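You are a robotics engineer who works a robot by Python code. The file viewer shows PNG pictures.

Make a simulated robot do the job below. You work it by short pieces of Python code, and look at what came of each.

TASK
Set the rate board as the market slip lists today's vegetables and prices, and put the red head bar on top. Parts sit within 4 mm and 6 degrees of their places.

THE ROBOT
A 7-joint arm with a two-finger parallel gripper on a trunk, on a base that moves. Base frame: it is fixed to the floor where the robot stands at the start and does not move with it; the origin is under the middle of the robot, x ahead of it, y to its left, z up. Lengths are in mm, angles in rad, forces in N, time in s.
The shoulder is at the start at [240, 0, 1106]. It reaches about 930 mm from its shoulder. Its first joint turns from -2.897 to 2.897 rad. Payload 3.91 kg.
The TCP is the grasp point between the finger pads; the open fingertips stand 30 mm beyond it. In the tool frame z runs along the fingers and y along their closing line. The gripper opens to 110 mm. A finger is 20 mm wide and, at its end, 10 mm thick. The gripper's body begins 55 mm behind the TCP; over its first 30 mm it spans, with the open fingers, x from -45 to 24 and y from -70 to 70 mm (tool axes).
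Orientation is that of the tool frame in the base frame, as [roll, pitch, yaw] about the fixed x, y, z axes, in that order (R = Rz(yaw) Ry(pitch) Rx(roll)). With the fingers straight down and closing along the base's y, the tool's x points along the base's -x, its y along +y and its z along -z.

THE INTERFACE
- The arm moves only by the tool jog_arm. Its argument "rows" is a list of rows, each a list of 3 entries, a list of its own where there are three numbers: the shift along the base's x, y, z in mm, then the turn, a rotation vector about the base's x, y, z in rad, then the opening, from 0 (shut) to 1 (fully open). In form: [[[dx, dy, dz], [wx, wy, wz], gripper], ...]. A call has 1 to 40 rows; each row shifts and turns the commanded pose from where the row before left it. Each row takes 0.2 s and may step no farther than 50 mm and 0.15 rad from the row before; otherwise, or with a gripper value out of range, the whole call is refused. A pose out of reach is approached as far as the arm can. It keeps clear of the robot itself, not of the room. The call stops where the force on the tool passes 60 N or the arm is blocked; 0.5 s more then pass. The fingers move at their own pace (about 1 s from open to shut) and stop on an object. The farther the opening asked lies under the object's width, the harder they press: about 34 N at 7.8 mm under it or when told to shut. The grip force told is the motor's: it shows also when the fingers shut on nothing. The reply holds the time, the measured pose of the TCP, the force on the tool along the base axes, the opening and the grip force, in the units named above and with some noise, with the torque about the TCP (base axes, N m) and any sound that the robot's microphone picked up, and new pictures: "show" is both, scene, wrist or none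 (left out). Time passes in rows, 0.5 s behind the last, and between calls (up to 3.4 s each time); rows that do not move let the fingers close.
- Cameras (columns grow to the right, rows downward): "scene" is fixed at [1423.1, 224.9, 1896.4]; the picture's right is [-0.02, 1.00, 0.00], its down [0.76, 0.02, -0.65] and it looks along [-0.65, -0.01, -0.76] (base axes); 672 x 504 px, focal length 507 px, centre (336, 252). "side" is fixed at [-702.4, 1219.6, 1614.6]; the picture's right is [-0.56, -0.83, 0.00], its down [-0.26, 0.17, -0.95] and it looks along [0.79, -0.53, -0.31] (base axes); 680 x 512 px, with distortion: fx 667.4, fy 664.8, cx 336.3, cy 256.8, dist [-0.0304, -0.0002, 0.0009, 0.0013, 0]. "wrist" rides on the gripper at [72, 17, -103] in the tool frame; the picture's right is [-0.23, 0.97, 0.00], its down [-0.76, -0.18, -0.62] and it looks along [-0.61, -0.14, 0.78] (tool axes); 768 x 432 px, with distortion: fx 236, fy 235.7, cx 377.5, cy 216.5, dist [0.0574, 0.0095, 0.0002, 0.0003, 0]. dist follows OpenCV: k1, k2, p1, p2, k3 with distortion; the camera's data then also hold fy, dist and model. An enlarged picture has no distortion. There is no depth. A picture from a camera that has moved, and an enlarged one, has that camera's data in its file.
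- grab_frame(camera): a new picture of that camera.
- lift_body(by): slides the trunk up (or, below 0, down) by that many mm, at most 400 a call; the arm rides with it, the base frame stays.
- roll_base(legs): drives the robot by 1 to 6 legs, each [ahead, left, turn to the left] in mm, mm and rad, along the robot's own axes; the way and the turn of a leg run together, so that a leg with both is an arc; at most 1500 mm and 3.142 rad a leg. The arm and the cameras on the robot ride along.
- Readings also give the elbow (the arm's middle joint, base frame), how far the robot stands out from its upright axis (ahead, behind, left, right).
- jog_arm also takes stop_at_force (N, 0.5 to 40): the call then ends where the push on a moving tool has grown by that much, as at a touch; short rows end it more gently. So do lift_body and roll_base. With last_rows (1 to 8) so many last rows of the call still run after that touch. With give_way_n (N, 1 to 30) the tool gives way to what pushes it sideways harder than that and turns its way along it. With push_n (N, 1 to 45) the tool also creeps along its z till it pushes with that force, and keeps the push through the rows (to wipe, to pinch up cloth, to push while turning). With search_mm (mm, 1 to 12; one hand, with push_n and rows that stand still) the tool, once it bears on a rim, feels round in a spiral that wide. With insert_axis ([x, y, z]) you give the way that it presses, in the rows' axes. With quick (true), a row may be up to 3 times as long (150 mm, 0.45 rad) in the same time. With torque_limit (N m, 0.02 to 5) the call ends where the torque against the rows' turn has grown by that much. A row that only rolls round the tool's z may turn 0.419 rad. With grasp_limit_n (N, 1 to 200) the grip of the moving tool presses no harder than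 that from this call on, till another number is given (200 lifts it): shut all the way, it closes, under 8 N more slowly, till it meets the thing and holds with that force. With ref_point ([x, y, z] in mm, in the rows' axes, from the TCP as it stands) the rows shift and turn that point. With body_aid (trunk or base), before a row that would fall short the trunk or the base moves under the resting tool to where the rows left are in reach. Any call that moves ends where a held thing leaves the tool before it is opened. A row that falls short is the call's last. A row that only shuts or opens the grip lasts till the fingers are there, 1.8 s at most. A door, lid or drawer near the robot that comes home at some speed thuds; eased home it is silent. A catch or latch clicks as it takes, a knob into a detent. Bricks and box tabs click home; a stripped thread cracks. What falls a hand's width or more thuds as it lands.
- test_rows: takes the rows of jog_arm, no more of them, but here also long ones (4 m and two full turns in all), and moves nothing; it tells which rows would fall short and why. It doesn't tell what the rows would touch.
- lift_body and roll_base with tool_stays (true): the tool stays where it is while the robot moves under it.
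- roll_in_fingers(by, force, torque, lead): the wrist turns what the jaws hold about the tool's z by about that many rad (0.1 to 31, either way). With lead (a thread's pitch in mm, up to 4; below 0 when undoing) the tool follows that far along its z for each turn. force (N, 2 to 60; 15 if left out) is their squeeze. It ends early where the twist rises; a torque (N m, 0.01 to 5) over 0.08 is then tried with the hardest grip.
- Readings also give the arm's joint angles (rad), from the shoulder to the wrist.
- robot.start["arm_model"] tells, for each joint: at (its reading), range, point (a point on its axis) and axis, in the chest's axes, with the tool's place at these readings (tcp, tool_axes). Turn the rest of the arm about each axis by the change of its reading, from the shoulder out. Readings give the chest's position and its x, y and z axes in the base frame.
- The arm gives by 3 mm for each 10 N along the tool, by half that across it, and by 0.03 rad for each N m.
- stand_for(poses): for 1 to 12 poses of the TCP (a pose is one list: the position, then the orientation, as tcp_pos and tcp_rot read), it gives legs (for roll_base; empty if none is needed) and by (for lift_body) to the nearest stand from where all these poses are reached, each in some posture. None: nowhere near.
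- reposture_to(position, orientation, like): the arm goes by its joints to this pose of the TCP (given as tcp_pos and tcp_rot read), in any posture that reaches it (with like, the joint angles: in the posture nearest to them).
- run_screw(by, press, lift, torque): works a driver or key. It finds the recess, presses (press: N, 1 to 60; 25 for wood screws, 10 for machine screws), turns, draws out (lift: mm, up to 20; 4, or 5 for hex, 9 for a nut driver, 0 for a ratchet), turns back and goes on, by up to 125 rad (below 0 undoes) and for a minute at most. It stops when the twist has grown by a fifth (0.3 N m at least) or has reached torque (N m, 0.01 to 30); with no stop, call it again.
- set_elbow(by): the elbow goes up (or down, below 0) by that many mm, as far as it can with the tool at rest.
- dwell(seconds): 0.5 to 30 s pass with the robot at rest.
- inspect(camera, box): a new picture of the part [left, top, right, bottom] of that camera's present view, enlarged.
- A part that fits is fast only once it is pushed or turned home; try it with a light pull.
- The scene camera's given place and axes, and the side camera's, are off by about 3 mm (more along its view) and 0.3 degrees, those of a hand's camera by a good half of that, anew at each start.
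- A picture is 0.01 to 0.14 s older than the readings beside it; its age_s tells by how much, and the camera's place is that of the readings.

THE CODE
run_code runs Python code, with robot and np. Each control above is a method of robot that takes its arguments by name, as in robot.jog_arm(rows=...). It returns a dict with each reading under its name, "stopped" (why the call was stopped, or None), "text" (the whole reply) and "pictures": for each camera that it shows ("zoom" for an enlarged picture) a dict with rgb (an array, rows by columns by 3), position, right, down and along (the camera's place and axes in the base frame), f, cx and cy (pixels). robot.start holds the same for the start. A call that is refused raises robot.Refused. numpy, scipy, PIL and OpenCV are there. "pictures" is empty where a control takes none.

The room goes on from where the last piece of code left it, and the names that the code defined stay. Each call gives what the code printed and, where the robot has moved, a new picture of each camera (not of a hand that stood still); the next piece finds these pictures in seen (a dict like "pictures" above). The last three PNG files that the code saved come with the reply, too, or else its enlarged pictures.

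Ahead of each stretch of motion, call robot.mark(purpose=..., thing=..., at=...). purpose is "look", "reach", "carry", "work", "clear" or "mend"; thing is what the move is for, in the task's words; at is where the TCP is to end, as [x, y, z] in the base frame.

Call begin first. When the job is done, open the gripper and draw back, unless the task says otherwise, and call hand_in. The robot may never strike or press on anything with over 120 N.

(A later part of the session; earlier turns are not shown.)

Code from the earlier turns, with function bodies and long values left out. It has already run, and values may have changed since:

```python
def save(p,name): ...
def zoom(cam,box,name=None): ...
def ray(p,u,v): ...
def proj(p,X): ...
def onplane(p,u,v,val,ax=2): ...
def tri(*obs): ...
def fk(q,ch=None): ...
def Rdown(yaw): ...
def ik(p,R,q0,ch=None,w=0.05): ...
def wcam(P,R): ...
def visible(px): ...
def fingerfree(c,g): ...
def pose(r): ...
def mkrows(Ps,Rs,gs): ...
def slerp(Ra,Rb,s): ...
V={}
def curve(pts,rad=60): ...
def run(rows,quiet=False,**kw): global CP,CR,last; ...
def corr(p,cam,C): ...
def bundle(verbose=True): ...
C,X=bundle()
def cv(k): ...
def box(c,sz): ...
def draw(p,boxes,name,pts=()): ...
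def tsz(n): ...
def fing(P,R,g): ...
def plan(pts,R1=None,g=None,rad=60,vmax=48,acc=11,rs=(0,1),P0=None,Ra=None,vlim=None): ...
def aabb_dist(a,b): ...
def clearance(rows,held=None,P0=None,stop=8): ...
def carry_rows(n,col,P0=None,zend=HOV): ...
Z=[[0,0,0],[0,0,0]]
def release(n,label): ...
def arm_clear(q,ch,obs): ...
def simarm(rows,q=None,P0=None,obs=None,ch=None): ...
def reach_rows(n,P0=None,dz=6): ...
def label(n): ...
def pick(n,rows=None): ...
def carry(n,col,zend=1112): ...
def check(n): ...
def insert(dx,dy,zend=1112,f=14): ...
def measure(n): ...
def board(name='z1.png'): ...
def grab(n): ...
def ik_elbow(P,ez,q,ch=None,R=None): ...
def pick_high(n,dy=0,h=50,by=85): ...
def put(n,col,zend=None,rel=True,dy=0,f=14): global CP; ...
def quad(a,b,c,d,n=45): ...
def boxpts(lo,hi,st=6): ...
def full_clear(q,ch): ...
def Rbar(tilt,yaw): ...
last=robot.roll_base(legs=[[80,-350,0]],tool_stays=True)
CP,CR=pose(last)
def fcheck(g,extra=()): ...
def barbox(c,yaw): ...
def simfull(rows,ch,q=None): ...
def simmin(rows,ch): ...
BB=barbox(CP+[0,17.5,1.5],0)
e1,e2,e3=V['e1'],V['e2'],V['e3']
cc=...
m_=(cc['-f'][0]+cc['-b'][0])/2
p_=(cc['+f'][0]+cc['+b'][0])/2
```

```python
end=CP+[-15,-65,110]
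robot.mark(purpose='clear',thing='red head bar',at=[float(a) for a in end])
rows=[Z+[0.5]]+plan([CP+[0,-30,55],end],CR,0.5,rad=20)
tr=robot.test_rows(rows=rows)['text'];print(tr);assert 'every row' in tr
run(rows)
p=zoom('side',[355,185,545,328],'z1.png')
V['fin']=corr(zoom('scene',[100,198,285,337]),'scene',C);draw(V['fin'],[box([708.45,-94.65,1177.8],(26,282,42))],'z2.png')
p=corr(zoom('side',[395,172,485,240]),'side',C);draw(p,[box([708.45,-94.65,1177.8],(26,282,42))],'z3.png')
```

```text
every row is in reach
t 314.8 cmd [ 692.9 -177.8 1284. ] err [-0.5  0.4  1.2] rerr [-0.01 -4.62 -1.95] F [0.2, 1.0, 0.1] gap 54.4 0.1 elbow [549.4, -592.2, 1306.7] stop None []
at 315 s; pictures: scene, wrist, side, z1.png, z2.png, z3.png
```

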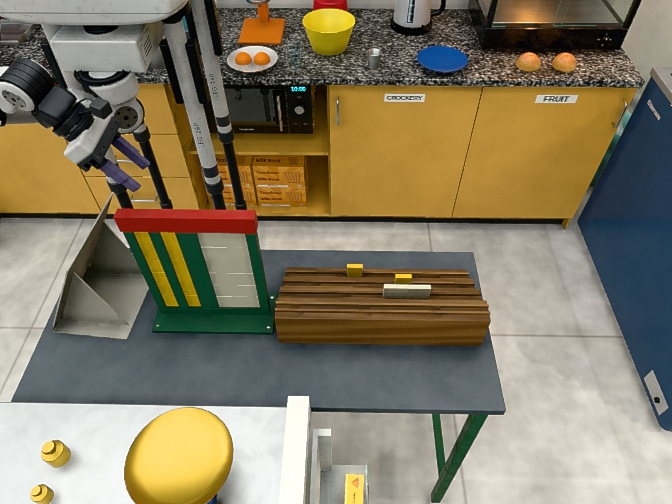

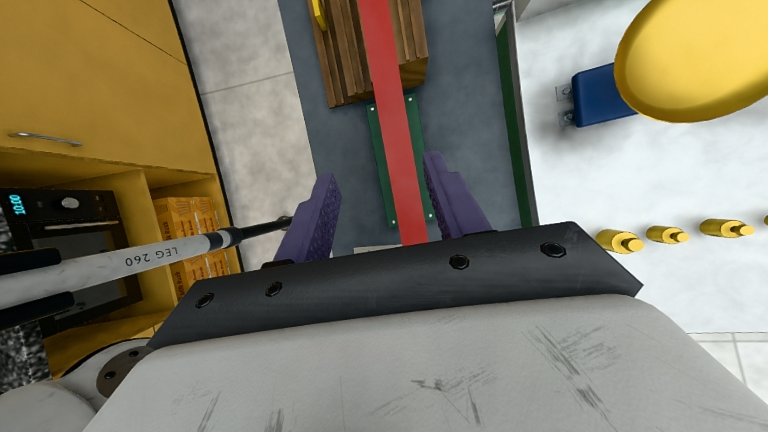

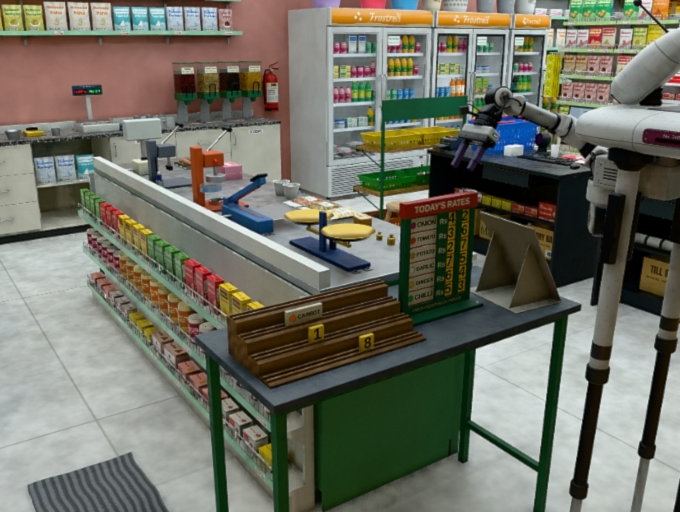

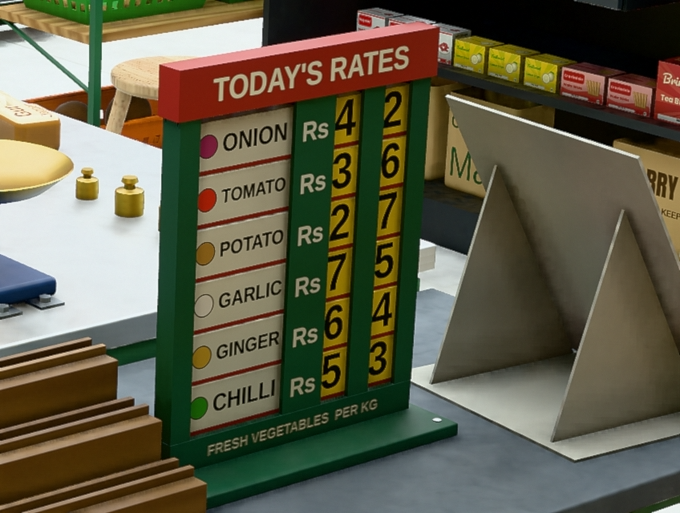

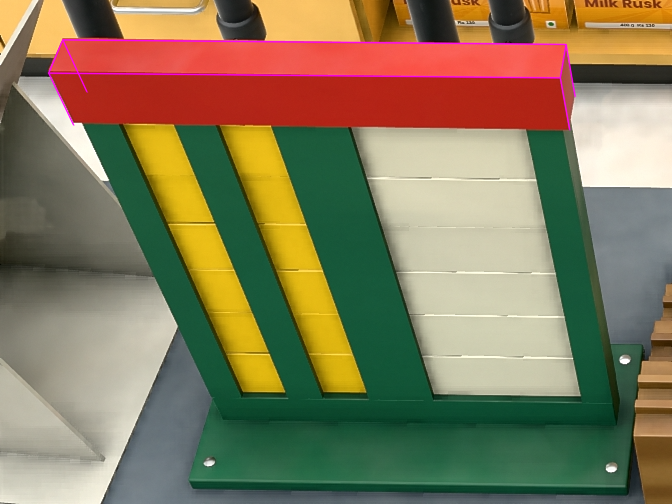

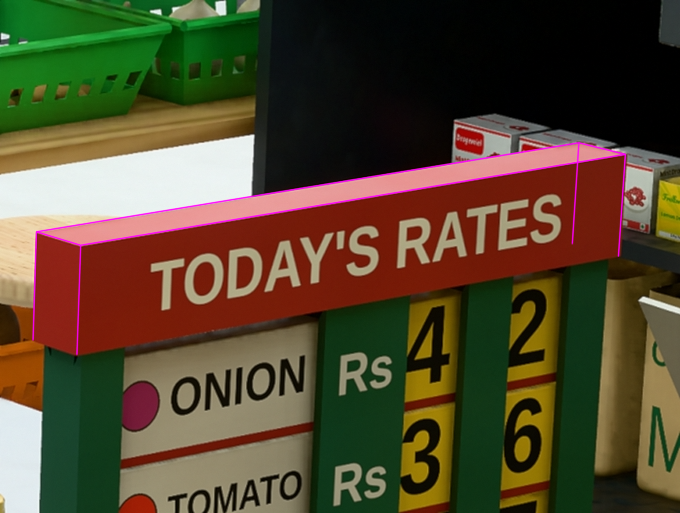

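Request:
hand_in()

```text
Handed in.
```

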